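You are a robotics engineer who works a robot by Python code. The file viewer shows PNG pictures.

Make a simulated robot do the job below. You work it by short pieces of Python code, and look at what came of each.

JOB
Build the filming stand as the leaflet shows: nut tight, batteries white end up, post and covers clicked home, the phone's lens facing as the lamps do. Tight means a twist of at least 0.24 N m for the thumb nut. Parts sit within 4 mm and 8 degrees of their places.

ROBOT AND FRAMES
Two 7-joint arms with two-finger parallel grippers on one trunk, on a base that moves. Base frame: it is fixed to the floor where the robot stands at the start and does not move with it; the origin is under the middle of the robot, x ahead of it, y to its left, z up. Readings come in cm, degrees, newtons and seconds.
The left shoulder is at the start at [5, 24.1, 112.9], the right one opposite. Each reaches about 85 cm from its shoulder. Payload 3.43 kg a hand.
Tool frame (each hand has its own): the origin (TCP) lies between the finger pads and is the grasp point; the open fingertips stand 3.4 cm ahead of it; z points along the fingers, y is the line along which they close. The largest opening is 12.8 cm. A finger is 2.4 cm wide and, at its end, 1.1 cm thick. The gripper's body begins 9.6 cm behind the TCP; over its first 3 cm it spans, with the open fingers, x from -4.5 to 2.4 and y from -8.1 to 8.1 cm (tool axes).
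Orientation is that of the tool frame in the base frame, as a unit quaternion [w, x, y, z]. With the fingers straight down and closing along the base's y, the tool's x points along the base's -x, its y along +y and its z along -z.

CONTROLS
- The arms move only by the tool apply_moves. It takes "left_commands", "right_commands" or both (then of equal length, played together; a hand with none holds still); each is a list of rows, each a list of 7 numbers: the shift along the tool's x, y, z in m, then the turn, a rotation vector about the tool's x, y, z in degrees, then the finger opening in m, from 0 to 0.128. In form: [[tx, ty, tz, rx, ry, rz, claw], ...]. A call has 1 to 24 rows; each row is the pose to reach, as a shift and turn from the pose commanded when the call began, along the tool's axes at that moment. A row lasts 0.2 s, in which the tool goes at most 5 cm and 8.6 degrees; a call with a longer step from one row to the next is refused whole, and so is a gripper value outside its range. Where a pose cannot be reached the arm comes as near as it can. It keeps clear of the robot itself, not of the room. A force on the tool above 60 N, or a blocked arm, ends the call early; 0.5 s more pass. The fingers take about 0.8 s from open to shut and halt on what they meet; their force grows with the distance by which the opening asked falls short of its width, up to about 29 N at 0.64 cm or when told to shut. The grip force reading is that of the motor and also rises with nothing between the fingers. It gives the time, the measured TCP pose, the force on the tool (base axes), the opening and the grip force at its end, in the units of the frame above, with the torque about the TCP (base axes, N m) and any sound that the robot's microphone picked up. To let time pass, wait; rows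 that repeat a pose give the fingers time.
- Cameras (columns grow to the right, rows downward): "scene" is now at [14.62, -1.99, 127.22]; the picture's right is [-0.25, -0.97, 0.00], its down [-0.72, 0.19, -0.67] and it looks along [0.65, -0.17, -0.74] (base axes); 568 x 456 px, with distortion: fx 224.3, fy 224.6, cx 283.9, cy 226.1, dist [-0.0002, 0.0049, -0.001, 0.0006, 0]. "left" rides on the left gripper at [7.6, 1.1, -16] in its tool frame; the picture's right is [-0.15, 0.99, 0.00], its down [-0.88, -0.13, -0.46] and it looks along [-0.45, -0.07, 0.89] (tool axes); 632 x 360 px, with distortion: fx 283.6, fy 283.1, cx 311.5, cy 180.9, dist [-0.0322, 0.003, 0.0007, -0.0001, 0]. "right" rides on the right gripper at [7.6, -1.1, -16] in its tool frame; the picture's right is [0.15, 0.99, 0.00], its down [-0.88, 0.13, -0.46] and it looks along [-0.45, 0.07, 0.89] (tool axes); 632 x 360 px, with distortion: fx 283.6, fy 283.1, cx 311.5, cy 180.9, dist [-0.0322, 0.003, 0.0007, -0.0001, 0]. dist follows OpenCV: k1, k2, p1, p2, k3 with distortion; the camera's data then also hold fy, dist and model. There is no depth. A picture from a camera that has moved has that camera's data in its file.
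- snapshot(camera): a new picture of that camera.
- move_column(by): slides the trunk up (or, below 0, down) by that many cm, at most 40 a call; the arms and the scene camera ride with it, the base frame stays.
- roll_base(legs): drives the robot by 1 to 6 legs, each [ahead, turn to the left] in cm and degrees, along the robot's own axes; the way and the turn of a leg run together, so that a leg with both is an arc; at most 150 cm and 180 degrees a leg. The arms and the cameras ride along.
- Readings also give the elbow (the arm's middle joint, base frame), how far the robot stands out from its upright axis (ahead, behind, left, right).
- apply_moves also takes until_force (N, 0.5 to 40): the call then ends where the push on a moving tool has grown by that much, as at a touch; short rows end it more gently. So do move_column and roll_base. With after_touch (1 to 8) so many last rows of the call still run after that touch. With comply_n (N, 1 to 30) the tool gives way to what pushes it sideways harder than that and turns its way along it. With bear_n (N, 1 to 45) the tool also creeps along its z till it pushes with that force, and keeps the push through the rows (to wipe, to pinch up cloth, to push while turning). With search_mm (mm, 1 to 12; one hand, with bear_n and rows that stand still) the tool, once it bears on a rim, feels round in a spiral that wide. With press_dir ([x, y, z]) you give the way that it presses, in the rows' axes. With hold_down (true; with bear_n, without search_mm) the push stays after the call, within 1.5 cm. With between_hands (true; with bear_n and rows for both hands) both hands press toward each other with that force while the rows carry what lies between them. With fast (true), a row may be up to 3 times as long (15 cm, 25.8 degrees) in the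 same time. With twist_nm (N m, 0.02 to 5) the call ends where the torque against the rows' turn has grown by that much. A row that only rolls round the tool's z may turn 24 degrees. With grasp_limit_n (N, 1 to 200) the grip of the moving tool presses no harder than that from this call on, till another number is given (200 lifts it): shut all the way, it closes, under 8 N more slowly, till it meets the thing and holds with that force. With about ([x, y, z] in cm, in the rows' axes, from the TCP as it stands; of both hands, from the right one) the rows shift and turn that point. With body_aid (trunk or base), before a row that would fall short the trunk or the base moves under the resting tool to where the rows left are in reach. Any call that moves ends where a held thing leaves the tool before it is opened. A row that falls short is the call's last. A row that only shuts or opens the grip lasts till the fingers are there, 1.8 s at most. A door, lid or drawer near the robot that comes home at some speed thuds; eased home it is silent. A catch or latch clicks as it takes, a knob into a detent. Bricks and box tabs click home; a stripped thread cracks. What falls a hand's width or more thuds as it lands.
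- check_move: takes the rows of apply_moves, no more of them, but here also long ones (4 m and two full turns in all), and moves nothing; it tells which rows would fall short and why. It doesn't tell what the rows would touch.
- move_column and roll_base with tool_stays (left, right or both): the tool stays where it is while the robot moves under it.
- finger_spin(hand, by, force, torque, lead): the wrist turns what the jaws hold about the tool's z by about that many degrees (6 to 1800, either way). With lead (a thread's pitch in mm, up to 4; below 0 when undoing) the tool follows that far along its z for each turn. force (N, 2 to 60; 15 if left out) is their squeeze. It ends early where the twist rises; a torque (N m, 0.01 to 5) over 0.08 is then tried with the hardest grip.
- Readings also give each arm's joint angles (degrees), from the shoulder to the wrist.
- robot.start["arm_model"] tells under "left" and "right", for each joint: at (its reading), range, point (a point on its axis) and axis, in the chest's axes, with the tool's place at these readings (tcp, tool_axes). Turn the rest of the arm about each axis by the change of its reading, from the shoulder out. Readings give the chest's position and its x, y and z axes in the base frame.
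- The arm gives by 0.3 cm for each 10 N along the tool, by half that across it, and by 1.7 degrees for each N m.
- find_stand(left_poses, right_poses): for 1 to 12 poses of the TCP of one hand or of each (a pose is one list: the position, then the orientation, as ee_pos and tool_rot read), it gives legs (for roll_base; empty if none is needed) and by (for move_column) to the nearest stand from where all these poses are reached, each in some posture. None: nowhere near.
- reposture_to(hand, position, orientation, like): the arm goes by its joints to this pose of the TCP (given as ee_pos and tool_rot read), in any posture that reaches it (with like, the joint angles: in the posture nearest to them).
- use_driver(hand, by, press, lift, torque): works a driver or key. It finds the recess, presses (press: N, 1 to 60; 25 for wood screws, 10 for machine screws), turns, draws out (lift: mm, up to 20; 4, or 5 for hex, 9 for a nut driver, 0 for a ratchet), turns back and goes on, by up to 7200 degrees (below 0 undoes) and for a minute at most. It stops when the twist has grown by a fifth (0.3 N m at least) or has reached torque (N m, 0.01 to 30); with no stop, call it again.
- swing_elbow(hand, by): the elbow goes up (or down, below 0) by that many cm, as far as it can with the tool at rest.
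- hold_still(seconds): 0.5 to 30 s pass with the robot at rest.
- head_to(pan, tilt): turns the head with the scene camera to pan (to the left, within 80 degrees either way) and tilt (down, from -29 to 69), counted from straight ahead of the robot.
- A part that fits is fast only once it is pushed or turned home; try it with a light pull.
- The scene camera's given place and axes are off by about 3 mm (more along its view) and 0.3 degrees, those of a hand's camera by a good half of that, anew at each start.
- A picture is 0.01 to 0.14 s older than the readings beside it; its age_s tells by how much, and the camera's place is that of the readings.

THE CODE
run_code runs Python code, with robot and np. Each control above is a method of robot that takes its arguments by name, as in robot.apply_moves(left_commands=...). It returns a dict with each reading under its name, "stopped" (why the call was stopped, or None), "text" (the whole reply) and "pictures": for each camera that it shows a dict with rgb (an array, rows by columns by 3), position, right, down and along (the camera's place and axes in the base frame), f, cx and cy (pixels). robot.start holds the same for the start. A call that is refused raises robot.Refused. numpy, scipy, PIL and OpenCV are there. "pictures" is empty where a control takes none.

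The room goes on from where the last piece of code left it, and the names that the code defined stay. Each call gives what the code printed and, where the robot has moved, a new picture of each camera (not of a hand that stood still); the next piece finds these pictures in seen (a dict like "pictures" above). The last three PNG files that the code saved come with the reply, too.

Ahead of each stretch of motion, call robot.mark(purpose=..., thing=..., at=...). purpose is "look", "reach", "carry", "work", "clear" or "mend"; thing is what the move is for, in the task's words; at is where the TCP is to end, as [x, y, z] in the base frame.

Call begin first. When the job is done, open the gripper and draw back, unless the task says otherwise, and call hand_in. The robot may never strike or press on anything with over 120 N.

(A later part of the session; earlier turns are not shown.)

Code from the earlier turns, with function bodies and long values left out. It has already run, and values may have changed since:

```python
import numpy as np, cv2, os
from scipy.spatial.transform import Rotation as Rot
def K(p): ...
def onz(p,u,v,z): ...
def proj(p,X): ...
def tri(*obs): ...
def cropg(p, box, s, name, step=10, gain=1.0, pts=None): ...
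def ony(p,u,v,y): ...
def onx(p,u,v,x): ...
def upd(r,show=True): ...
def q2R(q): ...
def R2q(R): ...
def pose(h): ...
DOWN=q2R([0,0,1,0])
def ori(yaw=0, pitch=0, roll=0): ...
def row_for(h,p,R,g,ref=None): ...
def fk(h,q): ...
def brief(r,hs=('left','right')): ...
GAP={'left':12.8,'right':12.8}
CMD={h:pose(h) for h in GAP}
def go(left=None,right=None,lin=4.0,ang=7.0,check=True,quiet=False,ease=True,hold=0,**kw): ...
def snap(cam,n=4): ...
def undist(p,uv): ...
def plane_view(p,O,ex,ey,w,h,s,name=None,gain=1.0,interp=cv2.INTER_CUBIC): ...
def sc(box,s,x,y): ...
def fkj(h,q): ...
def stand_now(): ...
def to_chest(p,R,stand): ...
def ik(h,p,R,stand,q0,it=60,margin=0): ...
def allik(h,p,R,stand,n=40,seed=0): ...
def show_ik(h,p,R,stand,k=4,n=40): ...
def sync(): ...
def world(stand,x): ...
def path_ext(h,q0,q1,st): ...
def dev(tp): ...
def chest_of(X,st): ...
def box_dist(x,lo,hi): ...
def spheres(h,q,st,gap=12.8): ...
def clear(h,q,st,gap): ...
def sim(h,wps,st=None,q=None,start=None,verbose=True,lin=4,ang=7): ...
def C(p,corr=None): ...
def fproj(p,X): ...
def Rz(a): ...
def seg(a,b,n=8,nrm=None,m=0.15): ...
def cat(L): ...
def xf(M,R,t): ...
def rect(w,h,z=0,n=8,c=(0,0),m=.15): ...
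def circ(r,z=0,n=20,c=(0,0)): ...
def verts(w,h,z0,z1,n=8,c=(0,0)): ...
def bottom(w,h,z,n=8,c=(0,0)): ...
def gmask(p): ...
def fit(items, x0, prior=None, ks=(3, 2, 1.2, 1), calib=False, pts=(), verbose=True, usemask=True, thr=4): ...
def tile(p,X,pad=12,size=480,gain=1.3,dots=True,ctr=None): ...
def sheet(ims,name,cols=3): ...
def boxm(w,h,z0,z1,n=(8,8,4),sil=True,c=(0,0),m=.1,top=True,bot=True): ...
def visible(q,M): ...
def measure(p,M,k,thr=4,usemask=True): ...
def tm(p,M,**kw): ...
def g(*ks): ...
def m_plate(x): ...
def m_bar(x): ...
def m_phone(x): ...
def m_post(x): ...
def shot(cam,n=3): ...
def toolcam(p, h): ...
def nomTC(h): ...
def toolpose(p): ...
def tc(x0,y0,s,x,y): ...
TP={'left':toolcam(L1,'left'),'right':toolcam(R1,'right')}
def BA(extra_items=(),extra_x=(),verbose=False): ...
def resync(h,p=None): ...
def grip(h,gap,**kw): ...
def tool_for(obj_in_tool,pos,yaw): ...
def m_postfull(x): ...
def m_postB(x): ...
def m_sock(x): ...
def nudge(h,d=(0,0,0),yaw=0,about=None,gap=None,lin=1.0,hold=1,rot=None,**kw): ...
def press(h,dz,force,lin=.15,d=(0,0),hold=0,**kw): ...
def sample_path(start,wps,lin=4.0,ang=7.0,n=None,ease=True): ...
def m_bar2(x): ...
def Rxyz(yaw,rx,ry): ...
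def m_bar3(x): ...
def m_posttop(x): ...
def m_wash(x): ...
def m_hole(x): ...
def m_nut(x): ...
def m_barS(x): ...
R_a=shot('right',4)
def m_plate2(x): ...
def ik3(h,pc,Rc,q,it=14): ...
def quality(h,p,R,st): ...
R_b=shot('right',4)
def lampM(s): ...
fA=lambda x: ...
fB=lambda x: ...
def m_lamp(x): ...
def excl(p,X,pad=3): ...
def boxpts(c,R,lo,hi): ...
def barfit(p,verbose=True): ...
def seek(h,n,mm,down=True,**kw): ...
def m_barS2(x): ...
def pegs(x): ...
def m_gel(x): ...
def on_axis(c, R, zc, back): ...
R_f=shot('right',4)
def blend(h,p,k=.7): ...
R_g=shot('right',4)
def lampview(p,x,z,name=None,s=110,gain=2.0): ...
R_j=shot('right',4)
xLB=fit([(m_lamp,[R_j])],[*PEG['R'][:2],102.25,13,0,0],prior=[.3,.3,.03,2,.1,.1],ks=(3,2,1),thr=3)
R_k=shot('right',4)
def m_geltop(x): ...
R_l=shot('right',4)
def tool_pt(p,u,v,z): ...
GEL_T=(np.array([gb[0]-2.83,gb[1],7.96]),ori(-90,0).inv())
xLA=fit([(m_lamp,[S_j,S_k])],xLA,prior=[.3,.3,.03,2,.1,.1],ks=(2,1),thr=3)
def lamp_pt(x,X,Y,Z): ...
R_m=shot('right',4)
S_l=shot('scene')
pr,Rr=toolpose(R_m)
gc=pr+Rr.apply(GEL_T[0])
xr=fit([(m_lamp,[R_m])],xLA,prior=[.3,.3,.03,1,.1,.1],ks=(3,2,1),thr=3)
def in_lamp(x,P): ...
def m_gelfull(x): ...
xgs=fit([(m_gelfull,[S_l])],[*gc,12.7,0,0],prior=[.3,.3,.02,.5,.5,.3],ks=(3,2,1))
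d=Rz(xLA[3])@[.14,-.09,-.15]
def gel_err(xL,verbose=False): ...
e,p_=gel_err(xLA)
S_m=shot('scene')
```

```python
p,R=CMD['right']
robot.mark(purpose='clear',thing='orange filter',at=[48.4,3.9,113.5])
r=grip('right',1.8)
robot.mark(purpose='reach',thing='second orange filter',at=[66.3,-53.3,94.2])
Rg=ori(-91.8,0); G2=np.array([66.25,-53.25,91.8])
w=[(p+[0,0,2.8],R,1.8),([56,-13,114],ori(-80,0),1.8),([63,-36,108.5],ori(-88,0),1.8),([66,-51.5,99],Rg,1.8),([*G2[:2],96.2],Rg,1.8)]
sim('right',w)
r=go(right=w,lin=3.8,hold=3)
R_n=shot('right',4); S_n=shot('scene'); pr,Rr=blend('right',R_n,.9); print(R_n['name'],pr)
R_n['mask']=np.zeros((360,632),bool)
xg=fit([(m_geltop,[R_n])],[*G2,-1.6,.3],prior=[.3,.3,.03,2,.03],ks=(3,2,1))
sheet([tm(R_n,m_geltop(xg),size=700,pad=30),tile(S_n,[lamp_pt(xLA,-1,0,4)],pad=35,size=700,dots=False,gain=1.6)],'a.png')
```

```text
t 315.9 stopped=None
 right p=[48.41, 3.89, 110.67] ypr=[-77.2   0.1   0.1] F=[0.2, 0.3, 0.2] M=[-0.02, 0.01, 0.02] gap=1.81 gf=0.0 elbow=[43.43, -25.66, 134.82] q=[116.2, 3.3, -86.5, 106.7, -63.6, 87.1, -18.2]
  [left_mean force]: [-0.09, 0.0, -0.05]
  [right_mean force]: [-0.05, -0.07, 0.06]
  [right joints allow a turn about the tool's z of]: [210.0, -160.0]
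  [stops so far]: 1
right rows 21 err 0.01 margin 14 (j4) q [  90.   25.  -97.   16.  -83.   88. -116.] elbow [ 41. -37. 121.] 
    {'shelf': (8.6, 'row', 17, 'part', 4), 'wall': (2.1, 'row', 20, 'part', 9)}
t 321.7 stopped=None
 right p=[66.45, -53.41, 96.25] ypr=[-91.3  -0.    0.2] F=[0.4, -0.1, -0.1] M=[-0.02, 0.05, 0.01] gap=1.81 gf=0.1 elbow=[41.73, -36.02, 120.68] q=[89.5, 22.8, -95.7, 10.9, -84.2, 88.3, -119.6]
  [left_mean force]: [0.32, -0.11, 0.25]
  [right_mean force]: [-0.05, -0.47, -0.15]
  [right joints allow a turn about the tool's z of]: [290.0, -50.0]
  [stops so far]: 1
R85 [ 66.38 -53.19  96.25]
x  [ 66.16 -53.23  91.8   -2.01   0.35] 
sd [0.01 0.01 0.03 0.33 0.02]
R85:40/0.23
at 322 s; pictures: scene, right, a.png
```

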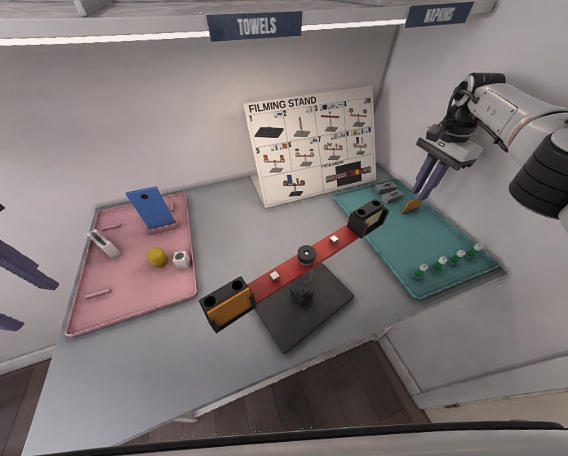

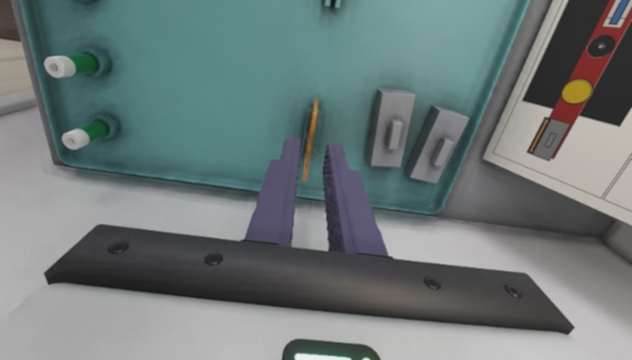

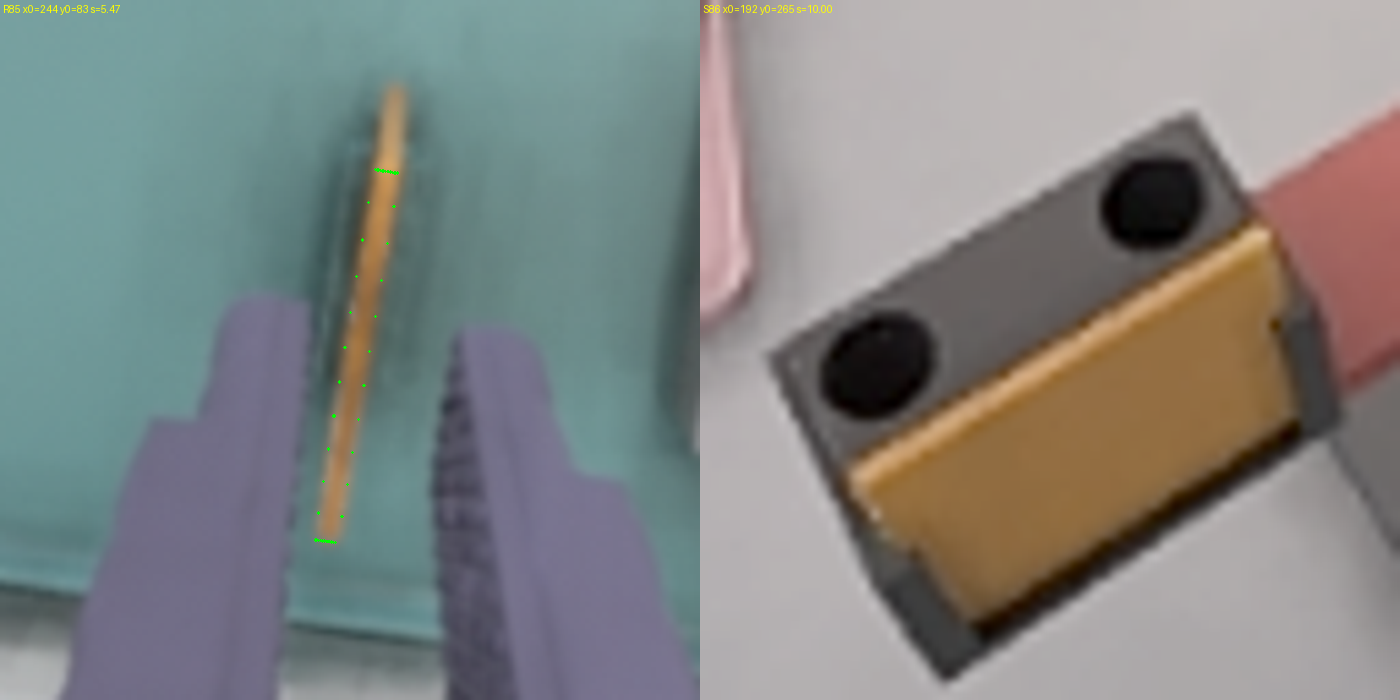

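```python
Rg=ori(-91.8,4); tG=on_axis([66.18,-53.23],Rg,91.3,2.9)
r=go(right=[(tG+[0,0,1.2],Rg,1.8),(tG,Rg,1.8)],lin=.8,ang=3,hold=1,quiet=True)
p_=shot('right',1); pg_,Rg_=toolpose(p_); print(pg_,tG)
r=grip('right',0,grasp_limit_n=20)
robot.mark(purpose='carry',thing='second orange filter',at=[54.9,-24.8,110.5])
p,R=CMD['right']
r=go(right=[(p+[0,0,2],R,0),(p+[-1,2,7],R,0)],lin=2.2,hold=2)
R_o=shot('right',4); pr,Rr=blend('right',R_o); print(R_o['name'],pr)
GT0=Rg_.inv().apply(np.array([66.16,-53.23,86.42])-pg_); GR0=ori(-90,4).inv(); print(GT0)
cs=np.array([GT0*[1,0,1]+GR0.apply([0,2.83,z]) for z in (0,5.38)]); print(cs,fproj(C(TP['right']),cs))
cropg(R_o,(290,85,340,155),14,'a.png',gain=1.2,pts=fproj(C(TP['right']),cs))
```

```text
[ 66.11 -53.26  94.07] [ 66.19 -53.03  94.19]
t 323.8 stopped=None
 right p=[66.23, -53.15, 94.27] ypr=[-91.9   3.9   0.1] F=[2.7, 0.2, -0.2] M=[0.01, -0.12, -0.02] gap=0.22 gf=27.8 elbow=[39.1, -39.09, 120.16] q=[88.7, 30.1, -98.0, 28.4, -86.6, 83.6, -108.8]
  [left_mean force]: [0.07, 0.04, -0.01]
  [right_mean force]: [0.51, -0.19, 0.04]
  [right joints allow a turn about the tool's z of]: [280.0, -60.0]
  [stops so far]: 1
t 325.3 stopped=None
 right p=[65.17, -51.11, 101.17] ypr=[-92.    4.1   0.1] F=[-0.4, -0.3, 0.0] M=[-0.01, 0.02, 0.0] gap=0.22 gf=18.5 elbow=[36.14, -41.38, 123.75] q=[96.8, 36.5, -97.8, 43.7, -87.3, 90.6, -100.3]
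  [left_mean force]: [-0.31, 0.31, 0.21]
  [right_mean force]: [-0.42, 0.23, 0.07]
  [right joints allow a turn about the tool's z of]: [270.0, -70.0]
  [stops so far]: 1
R88 [ 65.08 -51.22 101.18]
[0.54 0.06 7.63]
[[3.36 0.   7.44]
 [2.99 0.   2.07]] [[317.5   98.34]
 [318.18 120.13]]
at 325 s; pictures: scene, right, a.png
```

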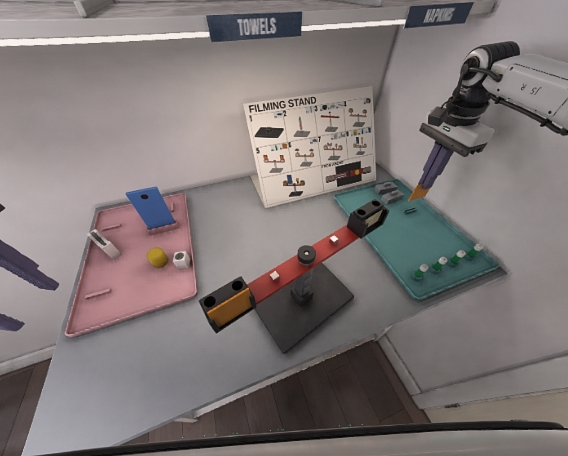

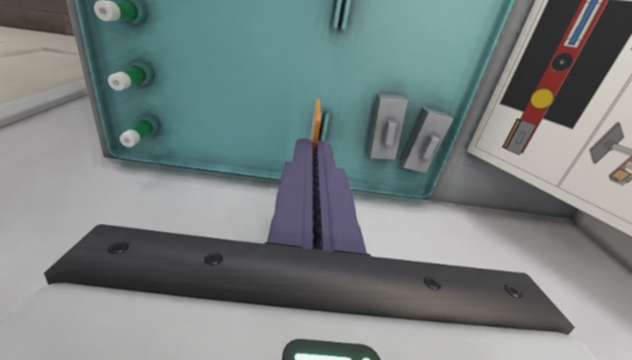

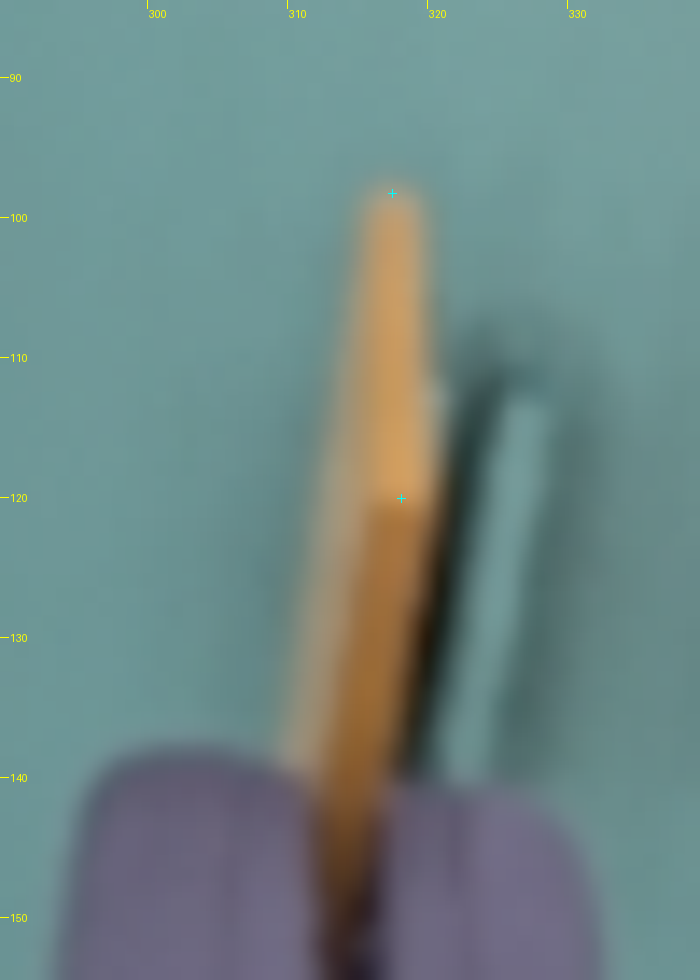

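```python
GEL_T=(GT0*[1,0,1],GR0)
xLB=fit([(m_lamp,[R_j,S_n,S_l])],xLB,prior=[.3,.3,.03,2,.1,.1],ks=(2,1),thr=3)
pt,Rt=tool_for(GEL_T,lamp_pt(xLB,-1.94,0,4.2),xLB[3]); print(pt)
w=[([60,-38,111.5],ori(-85,4),0),(pt+[1,-4,1.8],Rt,0),(pt,Rt,0)]
sim('right',w)
r=go(right=w,lin=3.2,hold=3)
e,p_=gel_err(xLB,True)
cropg(p_,(300,80,360,140),14,'a.png',gain=2.0)
```

```text
x  [ 56.74 -24.36 102.28  13.05  -0.01  -0.04] 
sd [0.01 0.01 0.01 0.26 0.1  0.1 ]
R73:60/0.41 S86:59/0.42 S80:59/0.37
[ 54.86 -24.8  114.13]
right rows 10 err 0.00 margin 8 (j6) q [114.  42. -89. 103. -72. 104. -60.] elbow [ 32. -42. 131.] 
    {'shelf': (9.4, 'row', 0, 'part', 4), 'wall': (6.7, 'row', 0, 'part', 9)}
t 328.6 stopped=None
 right p=[55.25, -24.57, 114.01] ypr=[-77.1   4.2  -0.5] F=[-0.2, 1.2, -0.8] M=[-0.05, 0.0, -0.01] gap=0.22 gf=17.6 elbow=[32.54, -41.48, 132.19] q=[117.0, 40.3, -94.1, 101.7, -70.5, 101.3, -60.2]
  [left_mean force]: [0.13, -0.26, 0.13]
  [right_mean force]: [-0.05, 0.26, -0.34]
  [right joints allow a turn about the tool's z of]: [250.0, -110.0]
  [stops so far]: 1
x  [ 56.86 -24.33 102.28  13.11  -0.01  -0.04] 
sd [0.02 0.01 0.02 0.29 0.05 0.05]
R89:25/0.18
R89 gel in lamp [-1.65  0.23  4.03] yaw -0.18199872725433863
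at 329 s; pictures: scene, right, a.png
```

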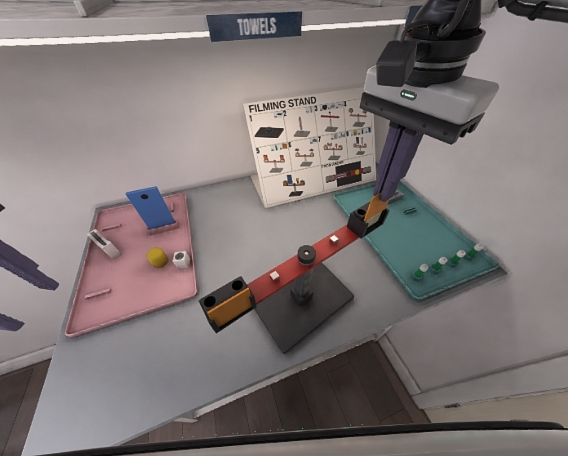

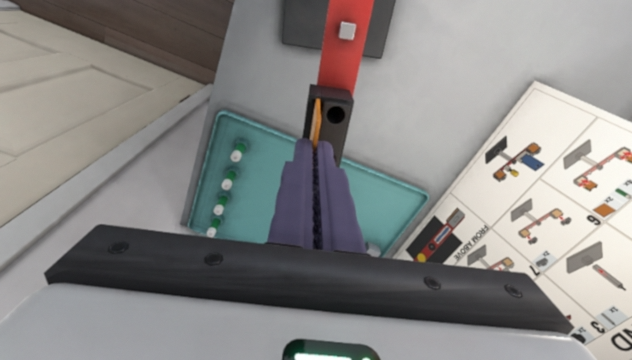

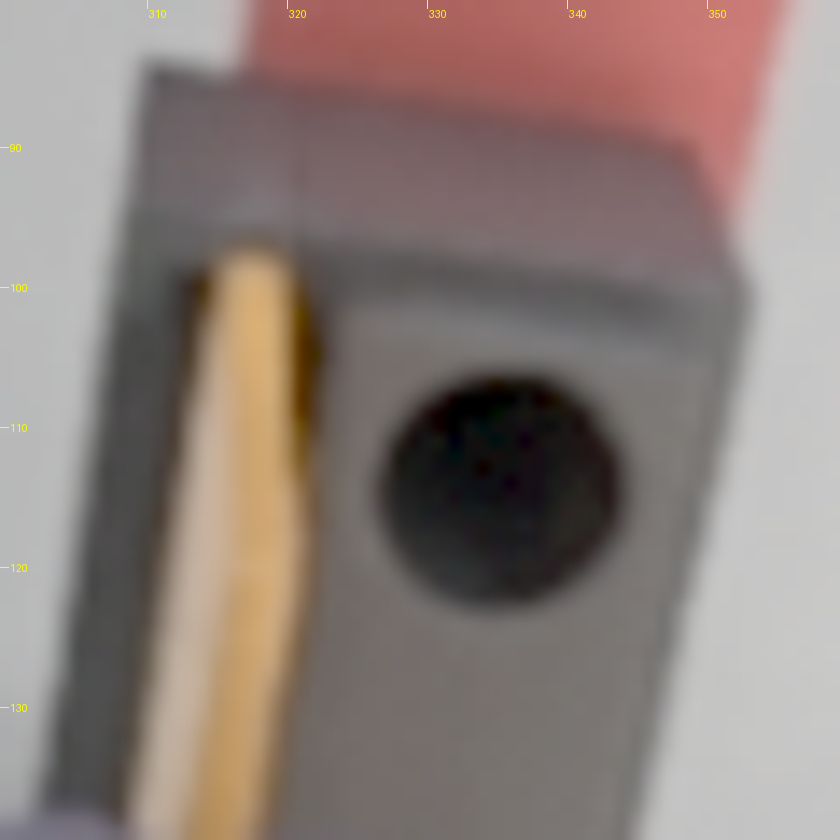

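```python
robot.mark(purpose='work',thing='second orange filter',at=[55,-24.8,110.3])
def realign(h,objT,d,yaw,lin=.15):
    p,R=CMD[h]; c=p+R.apply(objT[0]); pt,Rt=tool_for(objT,c+d,yaw)
    return go(**{h:(pt,Rt,GAP[h])},lin=lin,hold=3,check=False,quiet=True)
realign('right',GEL_T,Rz(13)@[-.24,-.18,0],13.1)
e,p_=gel_err(xLB)
if abs(e[0]+1.94)<.15 and abs(e[1])<.15:
    r=press('right',-4.2,2.5,lin=.4,d=(Rz(13)@[-.5*(e[0]+1.94),-.5*e[1],0])[:2])
    e,p_=gel_err(xLB)
    if e[2]>3.3:
        r=seek('right',3,2); e,p_=gel_err(xLB)
```

```text
R90 gel in lamp [-1.93 -0.04  4.17] yaw -0.21452059068119667
t 330.9 stopped=stopped in row 3 (right hand): the force on the tool changed by as much as was asked; the commanded pose now lies on the row's line, as far along as the tool got
 right p=[54.99, -24.86, 113.85] ypr=[-77.1   3.9   0.2] F=[0.4, -0.6, 0.8] M=[-0.05, -0.02, -0.02] gap=0.22 gf=18.0 elbow=[31.63, -42.13, 132.0] q=[116.8, 41.8, -93.9, 103.0, -71.0, 100.8, -60.3]
  [right joints allow a turn about the tool's z of]: [250.0, -110.0]
  [stops so far]: 1
  [stopped in row 3 (right hand)]: the force on the tool changed by as much as was asked; the commanded pose now lies on the row's line, as far along as the tool got
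R91 gel in lamp [-1.97 -0.1   3.81] yaw -0.19686300125979272
t 339.1 stopped=stopped in row 3 (right hand): it sank and bears again, or is held from two sides; the commanded pose is now the measured one
 right p=[55.05, -24.8, 110.45] ypr=[-77.3   3.1   0.3] F=[1.5, 0.0, 1.1] M=[-0.07, -0.03, -0.01] gap=0.22 gf=18.0 elbow=[32.11, -42.84, 130.09] q=[112.9, 43.2, -94.8, 105.8, -73.8, 97.3, -59.3]
  [left_mean force]: [-0.06, -0.03, 0.06]
  [right_mean force]: [0.18, -0.17, 0.65]
  [right joints allow a turn about the tool's z of]: [250.0, -110.0]
  [the right tool went since the first touch]: [0.14, 0.16, -3.44]
  [stops so far]: 1
  [stopped in row 3 (right hand)]: it sank and bears again, or is held from two sides; the commanded pose is now the measured one
R92 gel in lamp [-1.97  0.14  0.41] yaw -0.13715660910431104
at 339 s; pictures: scene, right
```

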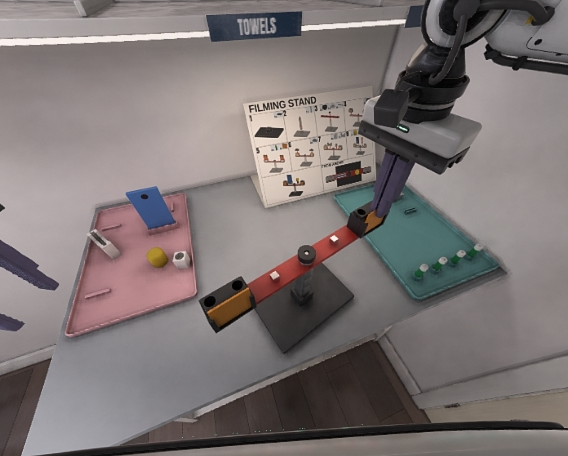

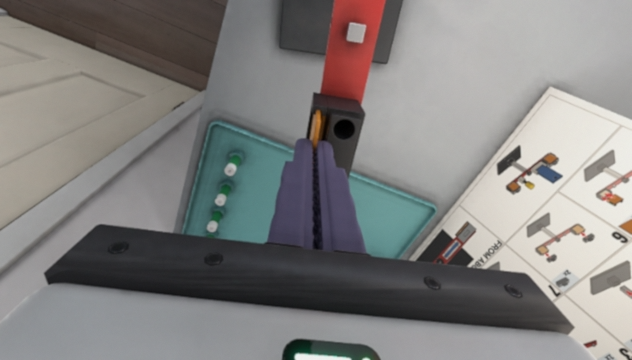

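```python
p,R=CMD['right']
robot.mark(purpose='clear',thing='second orange filter',at=[55,-24.8,113])
r=grip('right',2.6)
def cyl_sil(p,c,Rm,rad,z0,z1,n=10):
    v=Rm.T@(C(p)['position']-np.array(c)); a=np.arctan2(v[1],v[0]); d=np.hypot(v[0],v[1]); b=np.arccos(min(rad/d,1))
    return cat([seg((rad*np.cos(a+s*b),rad*np.sin(a+s*b),z0),(rad*np.cos(a+s*b),rad*np.sin(a+s*b),z1),n,m=.05) for s in (-1,1)]),a,b
def arc(rad,z,a0,a1,n):
    a=np.linspace(a0,a1,n); return np.c_[rad*np.cos(a),rad*np.sin(a),np.full(n,z)],np.c_[-np.sin(a),np.cos(a),np.zeros(n)],np.zeros((n,2,3))
def m_batt(p,zlo=-3.2):
    def f(x): # top x,y,z, radius
        M,a,b=cyl_sil(p,x[:3],np.eye(3),x[3],zlo,-.2)
        return xf(cat([M,arc(x[3]-.03,0,a+b+.2,a+2*np.pi-b-.2,9)]),np.eye(3),x[:3])
    return f
BAT=[]
for k in range(4):
    vs=[R_f,R_g,R_k,R_l,R_o,R_a,R_b]
    x=fit([(m_batt(p),[p]) for p in vs],[47.84-.18*k,-38.3-5.62*k,91.2,.71],prior=[.3,.3,.3,.05],ks=(3,2,1)); BAT.append(x)
sheet([tm(p,m_batt(p)(BAT[k]),size=400) for k,p in ((0,R_l),(1,R_l),(2,R_f),(3,R_f),(0,R_b),(3,R_o))],'a.png')
```

```text
t 339.9 stopped=None
 right p=[55.05, -24.8, 110.45] ypr=[-77.3   3.1   0.3] F=[0.3, -0.1, -0.4] M=[0.0, 0.01, -0.01] gap=2.63 gf=0.2 elbow=[32.11, -42.84, 130.09] q=[112.9, 43.2, -94.8, 105.8, -73.8, 97.3, -59.3]
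  [left_mean force]: [0.16, 0.03, -0.31]
  [right_mean force]: [-0.11, -0.24, 0.35]
  [right joints allow a turn about the tool's z of]: [250.0, -110.0]
  [stops so far]: 1
x  [ 47.89 -38.26  91.34   0.7 ] 
sd [0.01 0.   0.02 0.  ]
R65:27/0.63 R67:22/0.81 R74:28/0.59 R77:25/0.50 R88:0/0.00 R54:28/0.48 R57:27/0.39
x  [ 47.73 -43.84  91.43   0.67] 
sd [0.01 0.01 0.02 0.01]
R65:24/0.69 R67:23/0.65 R74:29/0.54 R77:27/0.68 R88:10/0.81 R54:29/0.42 R57:13/0.76
x  [ 47.5  -49.44  91.39   0.68] 
sd [0.01 0.01 0.02 0.01]
R65:28/0.75 R67:27/0.77 R74:29/0.50 R77:29/0.46 R88:22/0.77 R54:29/0.42 R57:1/0.33
x  [ 47.37 -54.91  91.8    0.67] 
sd [0.02 0.03 0.04 0.01]
R65:0/0.00 R67:0/0.00 R74:3/0.91 R77:6/0.51 R88:28/0.48 R54:29/0.50 R57:0/0.00
at 340 s; pictures: scene, right, a.png
```

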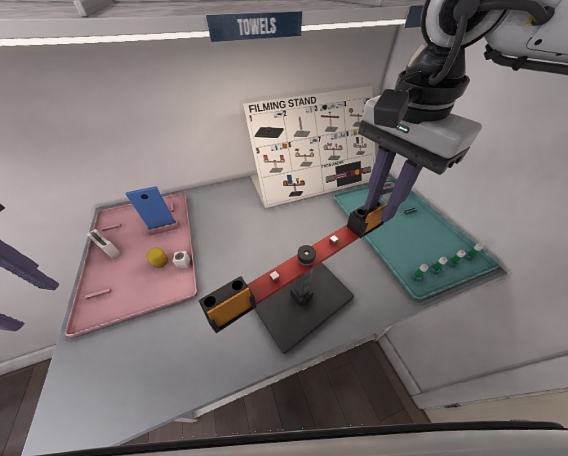

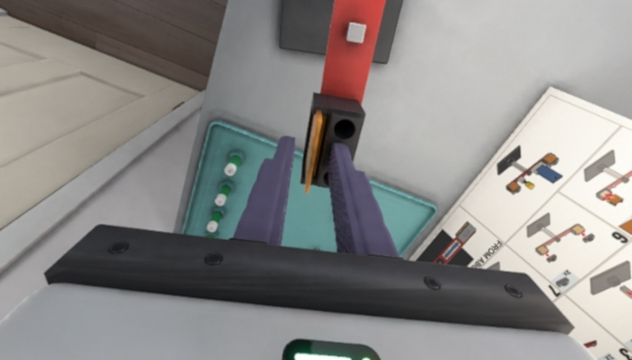

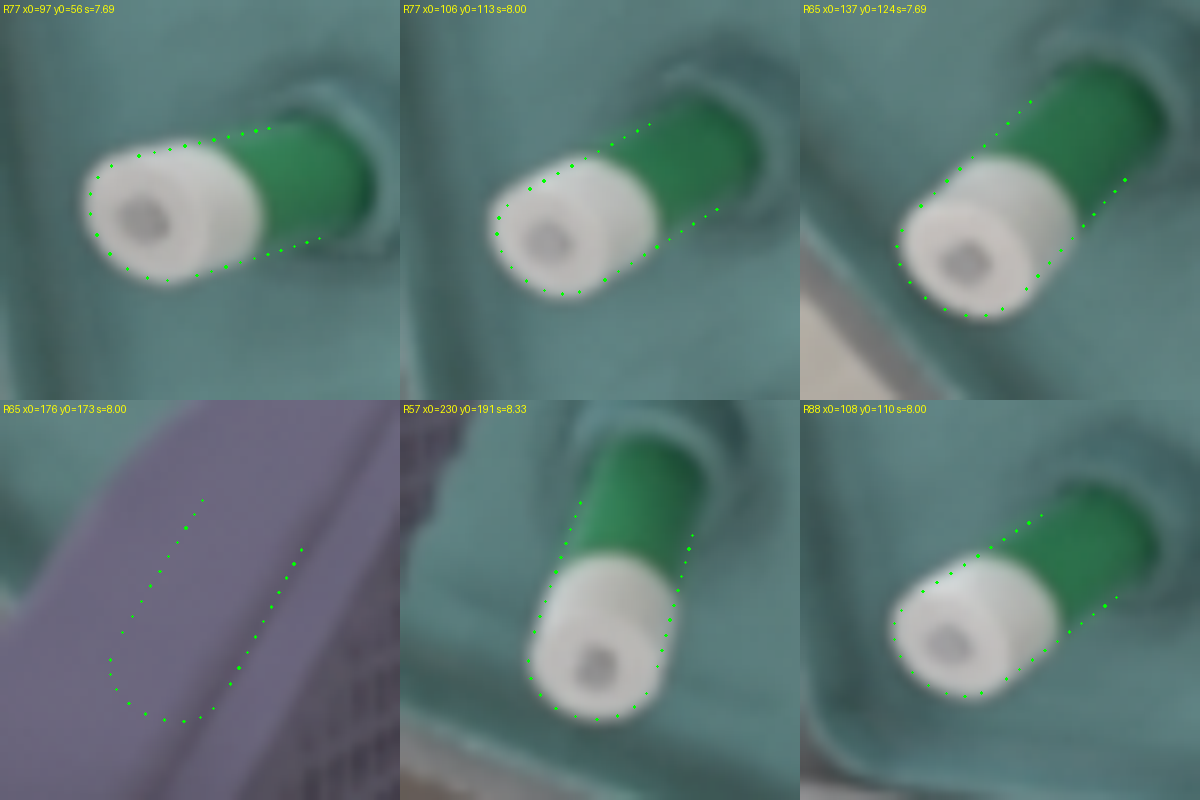

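```python
BP=[np.array([47.89-.177*k,-38.26-5.6*k,91.35]) for k in range(4)]
p,R=CMD['right']; Rb=ori(-167,0)
robot.mark(purpose='reach',thing='battery',at=[47.9,-38.3,93.6])
w=[(p+[0,0,2.5],R,2.6),([51,-33,111.5],ori(-115,1),2.6),([48.2,-37.8,102],ori(-160,0),2.6),([*BP[0][:2],97.5],Rb,2.6),([*BP[0][:2],95.8],Rb,2.6)]
sim('right',w)
r=go(right=w,lin=3.6,hold=3)
def nomask(p): p['mask']=np.zeros((360,632),bool); return p
def batt_fix(k):
    p=shot('right',3); pr,Rr=blend('right',p,.9)
    x=fit([(m_batt(p,-1.2),[p])],[*BP[k],.72],prior=[.3,.3,.02,.02],ks=(3,2,1)); print(p['name'],pr)
    return x,p
x,p_=batt_fix(0)
sheet([tm(p_,m_batt(p_,-1.2)(x),size=600,pad=25)],'a.png')
```

```text
right rows 17 err 0.03 margin 14 (j6) q [ 104.   70. -110.  112.  -88.   82.    9.] elbow [ 20. -48. 124.] 
    {'wall': (4.6, 'row', 16, 'part', 0)}
t 344.2 stopped=None
 right p=[48.09, -38.39, 95.65] ypr=[-166.8    0.2   -0.1] F=[0.4, 0.2, -0.6] M=[0.0, -0.02, -0.03] gap=2.63 gf=0.2 elbow=[20.11, -47.7, 123.11] q=[103.9, 69.3, -109.4, 111.6, -87.6, 82.3, 9.1]
  [left_mean force]: [0.18, -0.03, 0.49]
  [right_mean force]: [0.01, -0.13, 0.12]
  [right joints allow a turn about the tool's z of]: [160.0, -180.0]
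  [stops so far]: 1
x  [ 47.8  -38.21  91.35   0.73] 
sd [0.02 0.01 0.02 0.01]
R93:29/0.12
R93 [ 48.01 -38.23  95.6 ]
at 344 s; pictures: scene, right, a.png
```

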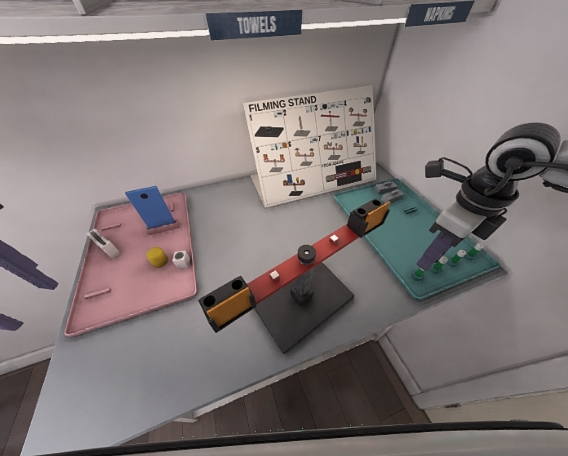

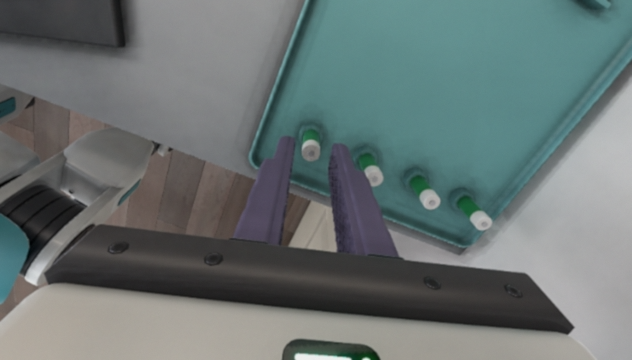

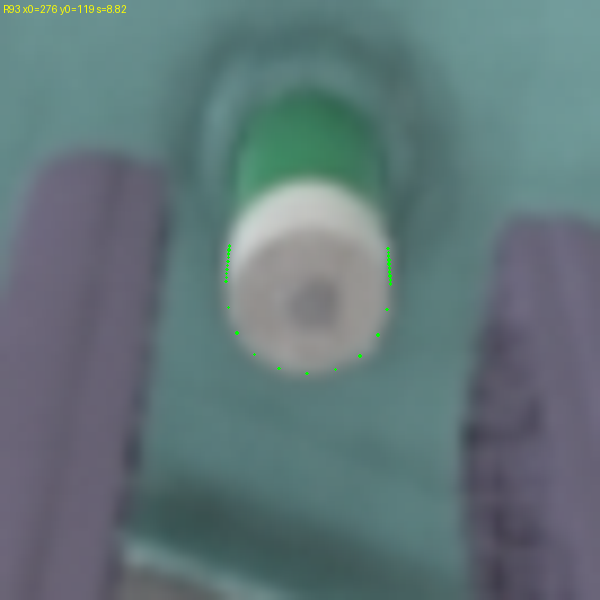

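```python
def batt_take(x,Rb,depth=1.15):
    tp=on_axis(x,Rb,91.35-depth/2,3.4-depth/2)
    go(right=[(tp+[0,0,1.3],Rb,GAP['right']),(tp,Rb,GAP['right'])],lin=.9,hold=1,quiet=True,check=False)
    r=upd(robot.apply_moves(right_commands=[[0,0,0,0,0,0,0]],grasp_limit_n=20)); GAP['right']=0; print('gap',r['right_finger_gap'],r['right_finger_force'],r['right_contact_force'])
    p=shot('right',1); pr,Rr=toolpose(p)
    t=Rr.inv().apply(np.r_[x[:2],86.42]-pr); t[1]=0; print('bottom in tool',t)
    return (t,Rr.inv()*Rot.from_euler('z',(Rr*DOWN.inv()).as_euler('ZYX')[0]+np.pi))
def batt_carry(BT,xL,Y,via):
    p,R=CMD['right']; pt,Rt=tool_for(BT,lamp_pt(xL,0,Y,4.85),xL[3])
    robot.mark(purpose='carry',thing='battery',at=[float(v) for v in pt-[0,0,4]])
    w=[(p+[0,0,2.5],R,0)]+via(p,R,pt,Rt)+[(pt+[0,-.3,1.2],Rt,0),(pt,Rt,0)]
    sim('right',w); return go(right=w,lin=3.6,hold=3)
BT=batt_take(x,Rb)
viaL=lambda p,R,pt,Rt:[(np.r_[p[0]+.5,p[1]+4,107],R,0),([48.5,-22,115.5],Rt,0),(pt+[-.3,-6,2.2],Rt,0)]
r=batt_carry(BT,xLA,2.06,viaL)
p_=shot('right',4); S_o=shot('scene'); pr,Rr=toolpose(p_); bc=pr+Rr.apply(BT[0]); print(in_lamp(xLA,bc))
sheet([tile(p_,[bc],pad=60,size=800,dots=True,gain=1.7),tile(S_o,[bc],pad=35,size=800,dots=True,gain=1.6)],'a.png')
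```

```text
gap 1.31 18.0 [0.1, 0.4, 0.7]
bottom in tool [0.06 0.   7.32]
right rows 18 err 0.00 margin 15 (j6) q [127.  -1. -90.  97. -53.  85.  65.] elbow [ 41. -23. 139.] 
    {'wall': (4.5, 'row', 0, 'part', 0)}
t 350.9 stopped=None
 right p=[49.91, 6.28, 114.55] ypr=[-167.4    0.1   -0.1] F=[0.0, -0.3, 0.0] M=[-0.02, -0.02, 0.0] gap=1.31 gf=18.1 elbow=[41.78, -22.77, 139.59] q=[126.9, -1.0, -90.4, 96.7, -53.1, 84.9, 64.2]
  [left_mean force]: [0.14, 0.39, -0.1]
  [right_mean force]: [0.16, 0.04, -0.21]
  [right joints allow a turn about the tool's z of]: [120.0, -250.0]
  [stops so far]: 1
[0.11 1.83 4.96]
at 351 s; pictures: scene, right, a.png
```

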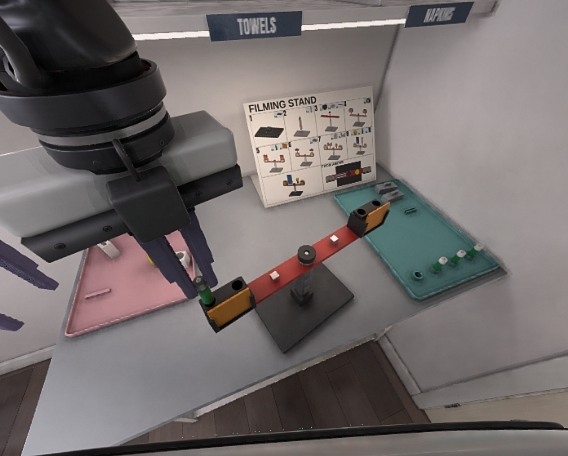

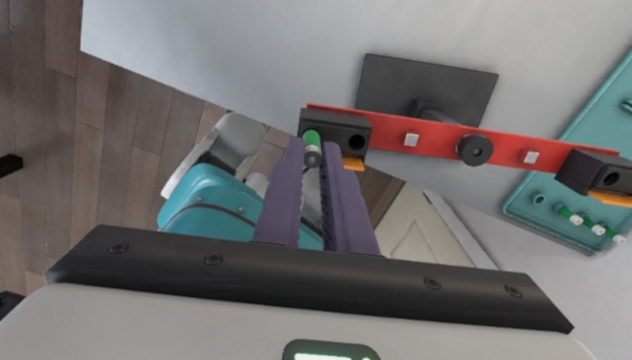

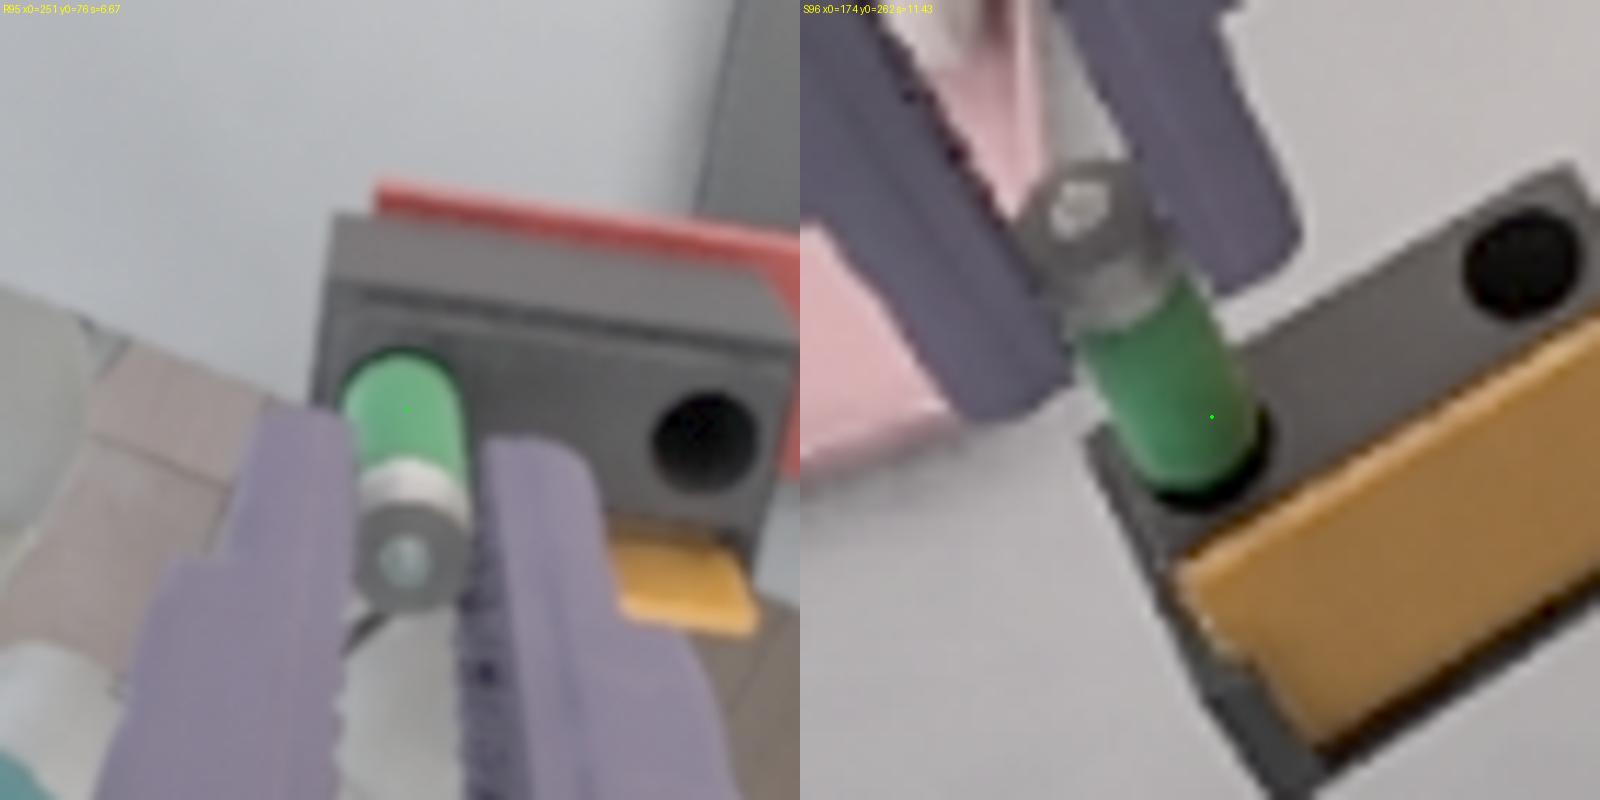

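```python
def m_foot(p,rad=.7,h=2.2):
    def f(x):
        M,a,b=cyl_sil(p,x[:3],np.eye(3),x[3],.1,h,5)
        return xf(cat([M,arc(x[3],0,a-b+.2,a+b-.2,12)]),np.eye(3),x[:3])
    return f
def batt_err(BT,xL,Y,p=None,foot=True,other=False,show=None):
    p=p or shot('right',3); pr,Rr=toolpose(p); bc=pr+Rr.apply(BT[0]); CMD['right']=(pr,Rr)
    if foot:
        xf_=fit([(m_foot(p),[p])],[*bc,.7],prior=[.2,.2,.01,.015],ks=(2,1.2,1),verbose=False); bc=xf_[:3]; BT[0][:]=Rr.inv().apply(bc-pr)
    Rl=Rot.from_euler('z',xL[3],degrees=True)
    excl(p,boxpts(bc,Rl,(-.75,-.75,0),(.75,.75,5)),pad=1); excl(p,boxpts(xL[:3],Rl,(-2.1,-2.85,3.9),(-1.8,2.85,5.8)),pad=2)
    if other: excl(p,boxpts(lamp_pt(xL,0,-Y,4.4),Rl,(-.75,-.75,0),(.75,.75,1.3)),pad=2)
    xr=fit([(m_lamp,[p])],xL,prior=[.2,.2,.02,.3,.05,.05],ks=(2,1.2,1),thr=3,verbose=False)
    e=in_lamp(xr,bc)-[0,Y,0]; print(p['name'],'battery foot off well',e,'lamp',xr[:4],'BT',BT[0])
    if show: sheet([tile(p,np.r_[m_lamp(xr)[0][visible(C(p),m_lamp(xr))],m_foot(p)([*bc,.7])[0]],size=700,gain=1.7)],show)
    return e,xr
e,xr=batt_err(BT,xLA,2.06,p_,show='a.png')
xs_=fit([(m_foot(S_o),[S_o])],[*bc,.7],prior=[.2,.2,.01,.015],ks=(2,1.2,1)); print(in_lamp(xLA,xs_[:3]))
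```

```text
R95 battery foot off well [ 0.   -0.03  4.96] lamp [ 50.27   4.33 102.26  12.63] BT [ 0.03 -0.06  7.32]
x  [ 49.84   6.43 107.21   0.71] 
sd [0.03 0.02 0.01 0.01]
S96:20/0.31
[0.11 2.   4.96]
at 351 s; pictures: a.png
```

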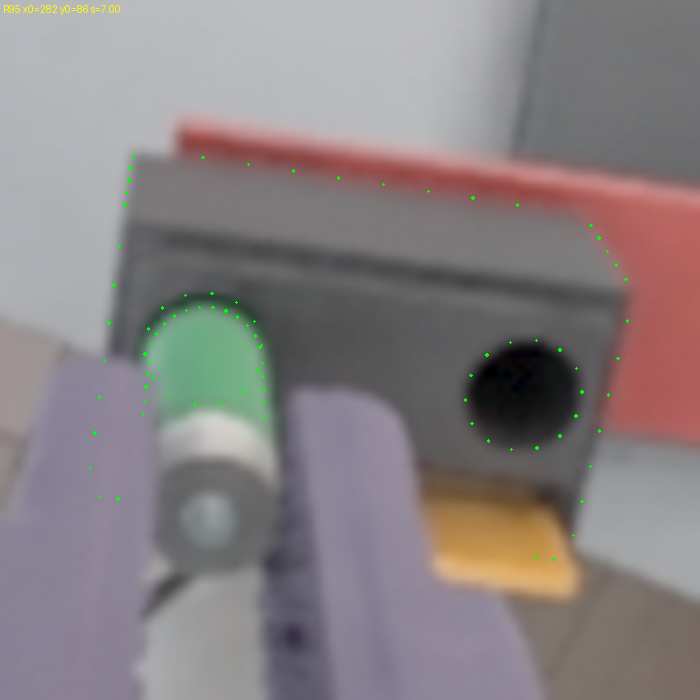

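```python
def batt_insert(BT,xL,Y,e,other=False):
    robot.mark(purpose='work',thing='battery',at=[float(v) for v in CMD['right'][0]-[0,0,4]])
    d=-(Rz(xL[3])@[e[0],e[1],0]); n=np.linalg.norm(d); d*=max(n-.05,n*.5)/max(n,1e-6)
    p,R=CMD['right']
    w=[(p+d+[0,0,-max(.02,e[2]-4.65)],R,0),(p+d+[0,0,-e[2]+.2],R,0)]
    r=go(right=w,lin=.4,check=False,ease=False,until_force=3,quiet=True) if n<.08 else None
    if r is None:
        go(right=w[0],lin=.15,hold=2,check=False,quiet=True); r=go(right=w[1],lin=.4,check=False,ease=False,until_force=3,quiet=True)
    p=shot('right',1); pr,Rr=toolpose(p); CMD['right']=(pr,Rr); e=in_lamp(xL,pr+Rr.apply(BT[0]))-[0,Y,0]; print('after descent',e)
    if e[2]>3.8:
        r=seek('right',3,2); p=shot('right',2); pr,Rr=toolpose(p); CMD['right']=(pr,Rr); e=in_lamp(xL,pr+Rr.apply(BT[0]))-[0,Y,0]; print('after search',e)
    print('fingertips over lamp bottom',pr[2]-3.4-xL[2]); return e,p
e,p_=batt_insert(BT,xr,2.06,e)
```

```text
t 354.1 stopped=stopped in row 12 (right hand): the force on the tool changed by as much as was asked; the commanded pose now lies on the row's line, as far along as the tool got
 right p=[49.73, 6.54, 110.06] ypr=[-167.4    0.1   -0.1] F=[-0.2, -0.2, 1.4] M=[-0.01, -0.06, -0.01] gap=1.31 gf=18.7 elbow=[42.41, -22.67, 138.29] q=[124.5, -1.9, -94.8, 100.9, -56.5, 78.7, 66.3]
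  [right joints allow a turn about the tool's z of]: [130.0, -250.0]
  [stops so far]: 1
  [stopped in row 12 (right hand)]: the force on the tool changed by as much as was asked; the commanded pose now lies on the row's line, as far along as the tool got
after descent [-0.11  0.15  0.38]
fingertips over lamp bottom 4.3012589176397285
at 354 s; pictures: scene, right
```

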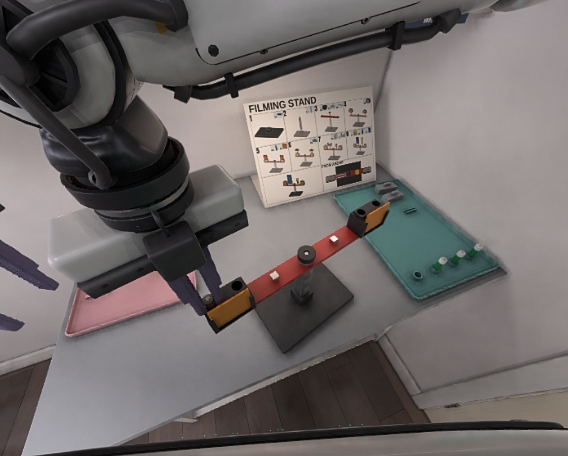

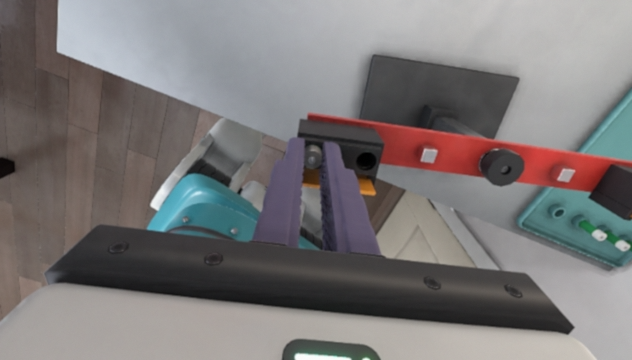

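```python
def batt_release():
    p,R=CMD['right']; robot.mark(purpose='clear',thing='battery',at=[float(v) for v in p+[0,0,3]])
    r=go(right=(p+[0,0,.1],R,2.5),hold=3,check=False,quiet=True); return CMD['right']
def batt_reach(k,Rb,via):
    p,R=CMD['right']; tp=on_axis(BP[k],Rb,91.35-.575,3.4-.575)
    robot.mark(purpose='reach',thing='battery',at=[float(v) for v in tp])
    w=[(p+[0,0,2.6],R,2.5)]+via(p,R,tp,Rb)+[(tp+[0,0,4],Rb,2.5),(tp+[0,0,2.2],Rb,2.5)]
    sim('right',w); return go(right=w,lin=3.8,hold=3,quiet=True)
batt_release()
backL=lambda p,R,tp,Rb:[([48.7,-12,113.5],R,2.5),([47.8,-33,110],Rb,2.5)]
r=batt_reach(1,Rb,backL); S_p=shot('scene')
x,p_=batt_fix(1)
xLA=fit([(m_lamp,[S_p])],xLA,prior=[.3,.3,.02,1,.1,.1],ks=(2,1),thr=3)
BT=batt_take(x,Rb)
r=batt_carry(BT,xLA,-2.06,viaL)
e,xr=batt_err(BT,xLA,-2.06,other=True,show='a.png')
sheet([tile(S_p,[lamp_pt(xLA,0,0,4)],pad=30,size=700,dots=False,gain=1.6)],'b.png')
```

```text
right rows 19 err 0.00 margin 17 (j6) q [ 106.   72. -112.  104.  -87.   82.   -2.] elbow [ 18. -48. 123.] 
    {'wall': (4.5, 'row', 18, 'part', 0)}
x  [ 47.65 -43.91  91.35   0.72] 
sd [0.02 0.01 0.02 0.01]
R99:29/0.12
R99 [ 47.37 -43.92  95.93]
x  [ 50.15   4.5  102.26  13.4    0.    -0.01] 
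sd [0.02 0.02 0.02 0.45 0.1  0.1 ]
S98:60/0.31
gap 1.28 18.7 [0.0, -0.1, 0.1]
bottom in tool [-0.24  0.    7.25]
right rows 18 err 0.00 margin 14 (j6) q [128.   5. -93. 100. -53.  84.  60.] elbow [ 40. -26. 140.] 
    {'wall': (4.5, 'row', 0, 'part', 0)}
t 366.5 stopped=None
 right p=[50.96, 2.7, 114.22] ypr=[-166.6   -0.4    0.2] F=[-0.7, -0.4, -1.0] M=[-0.02, -0.01, -0.01] gap=1.28 gf=18.0 elbow=[40.39, -25.4, 139.37] q=[127.2, 4.6, -93.4, 100.1, -53.8, 83.8, 59.8]
  [left_mean force]: [-0.49, 0.0, 0.16]
  [right_mean force]: [0.12, 0.46, -0.19]
  [right joints allow a turn about the tool's z of]: [140.0, -240.0]
  [stops so far]: 1
R101 battery foot off well [0.19 0.28 4.68] lamp [ 50.11   4.43 102.26  13.46] BT [-0.16 -0.04  7.25]
at 367 s; pictures: scene, right, a.png, b.png
```

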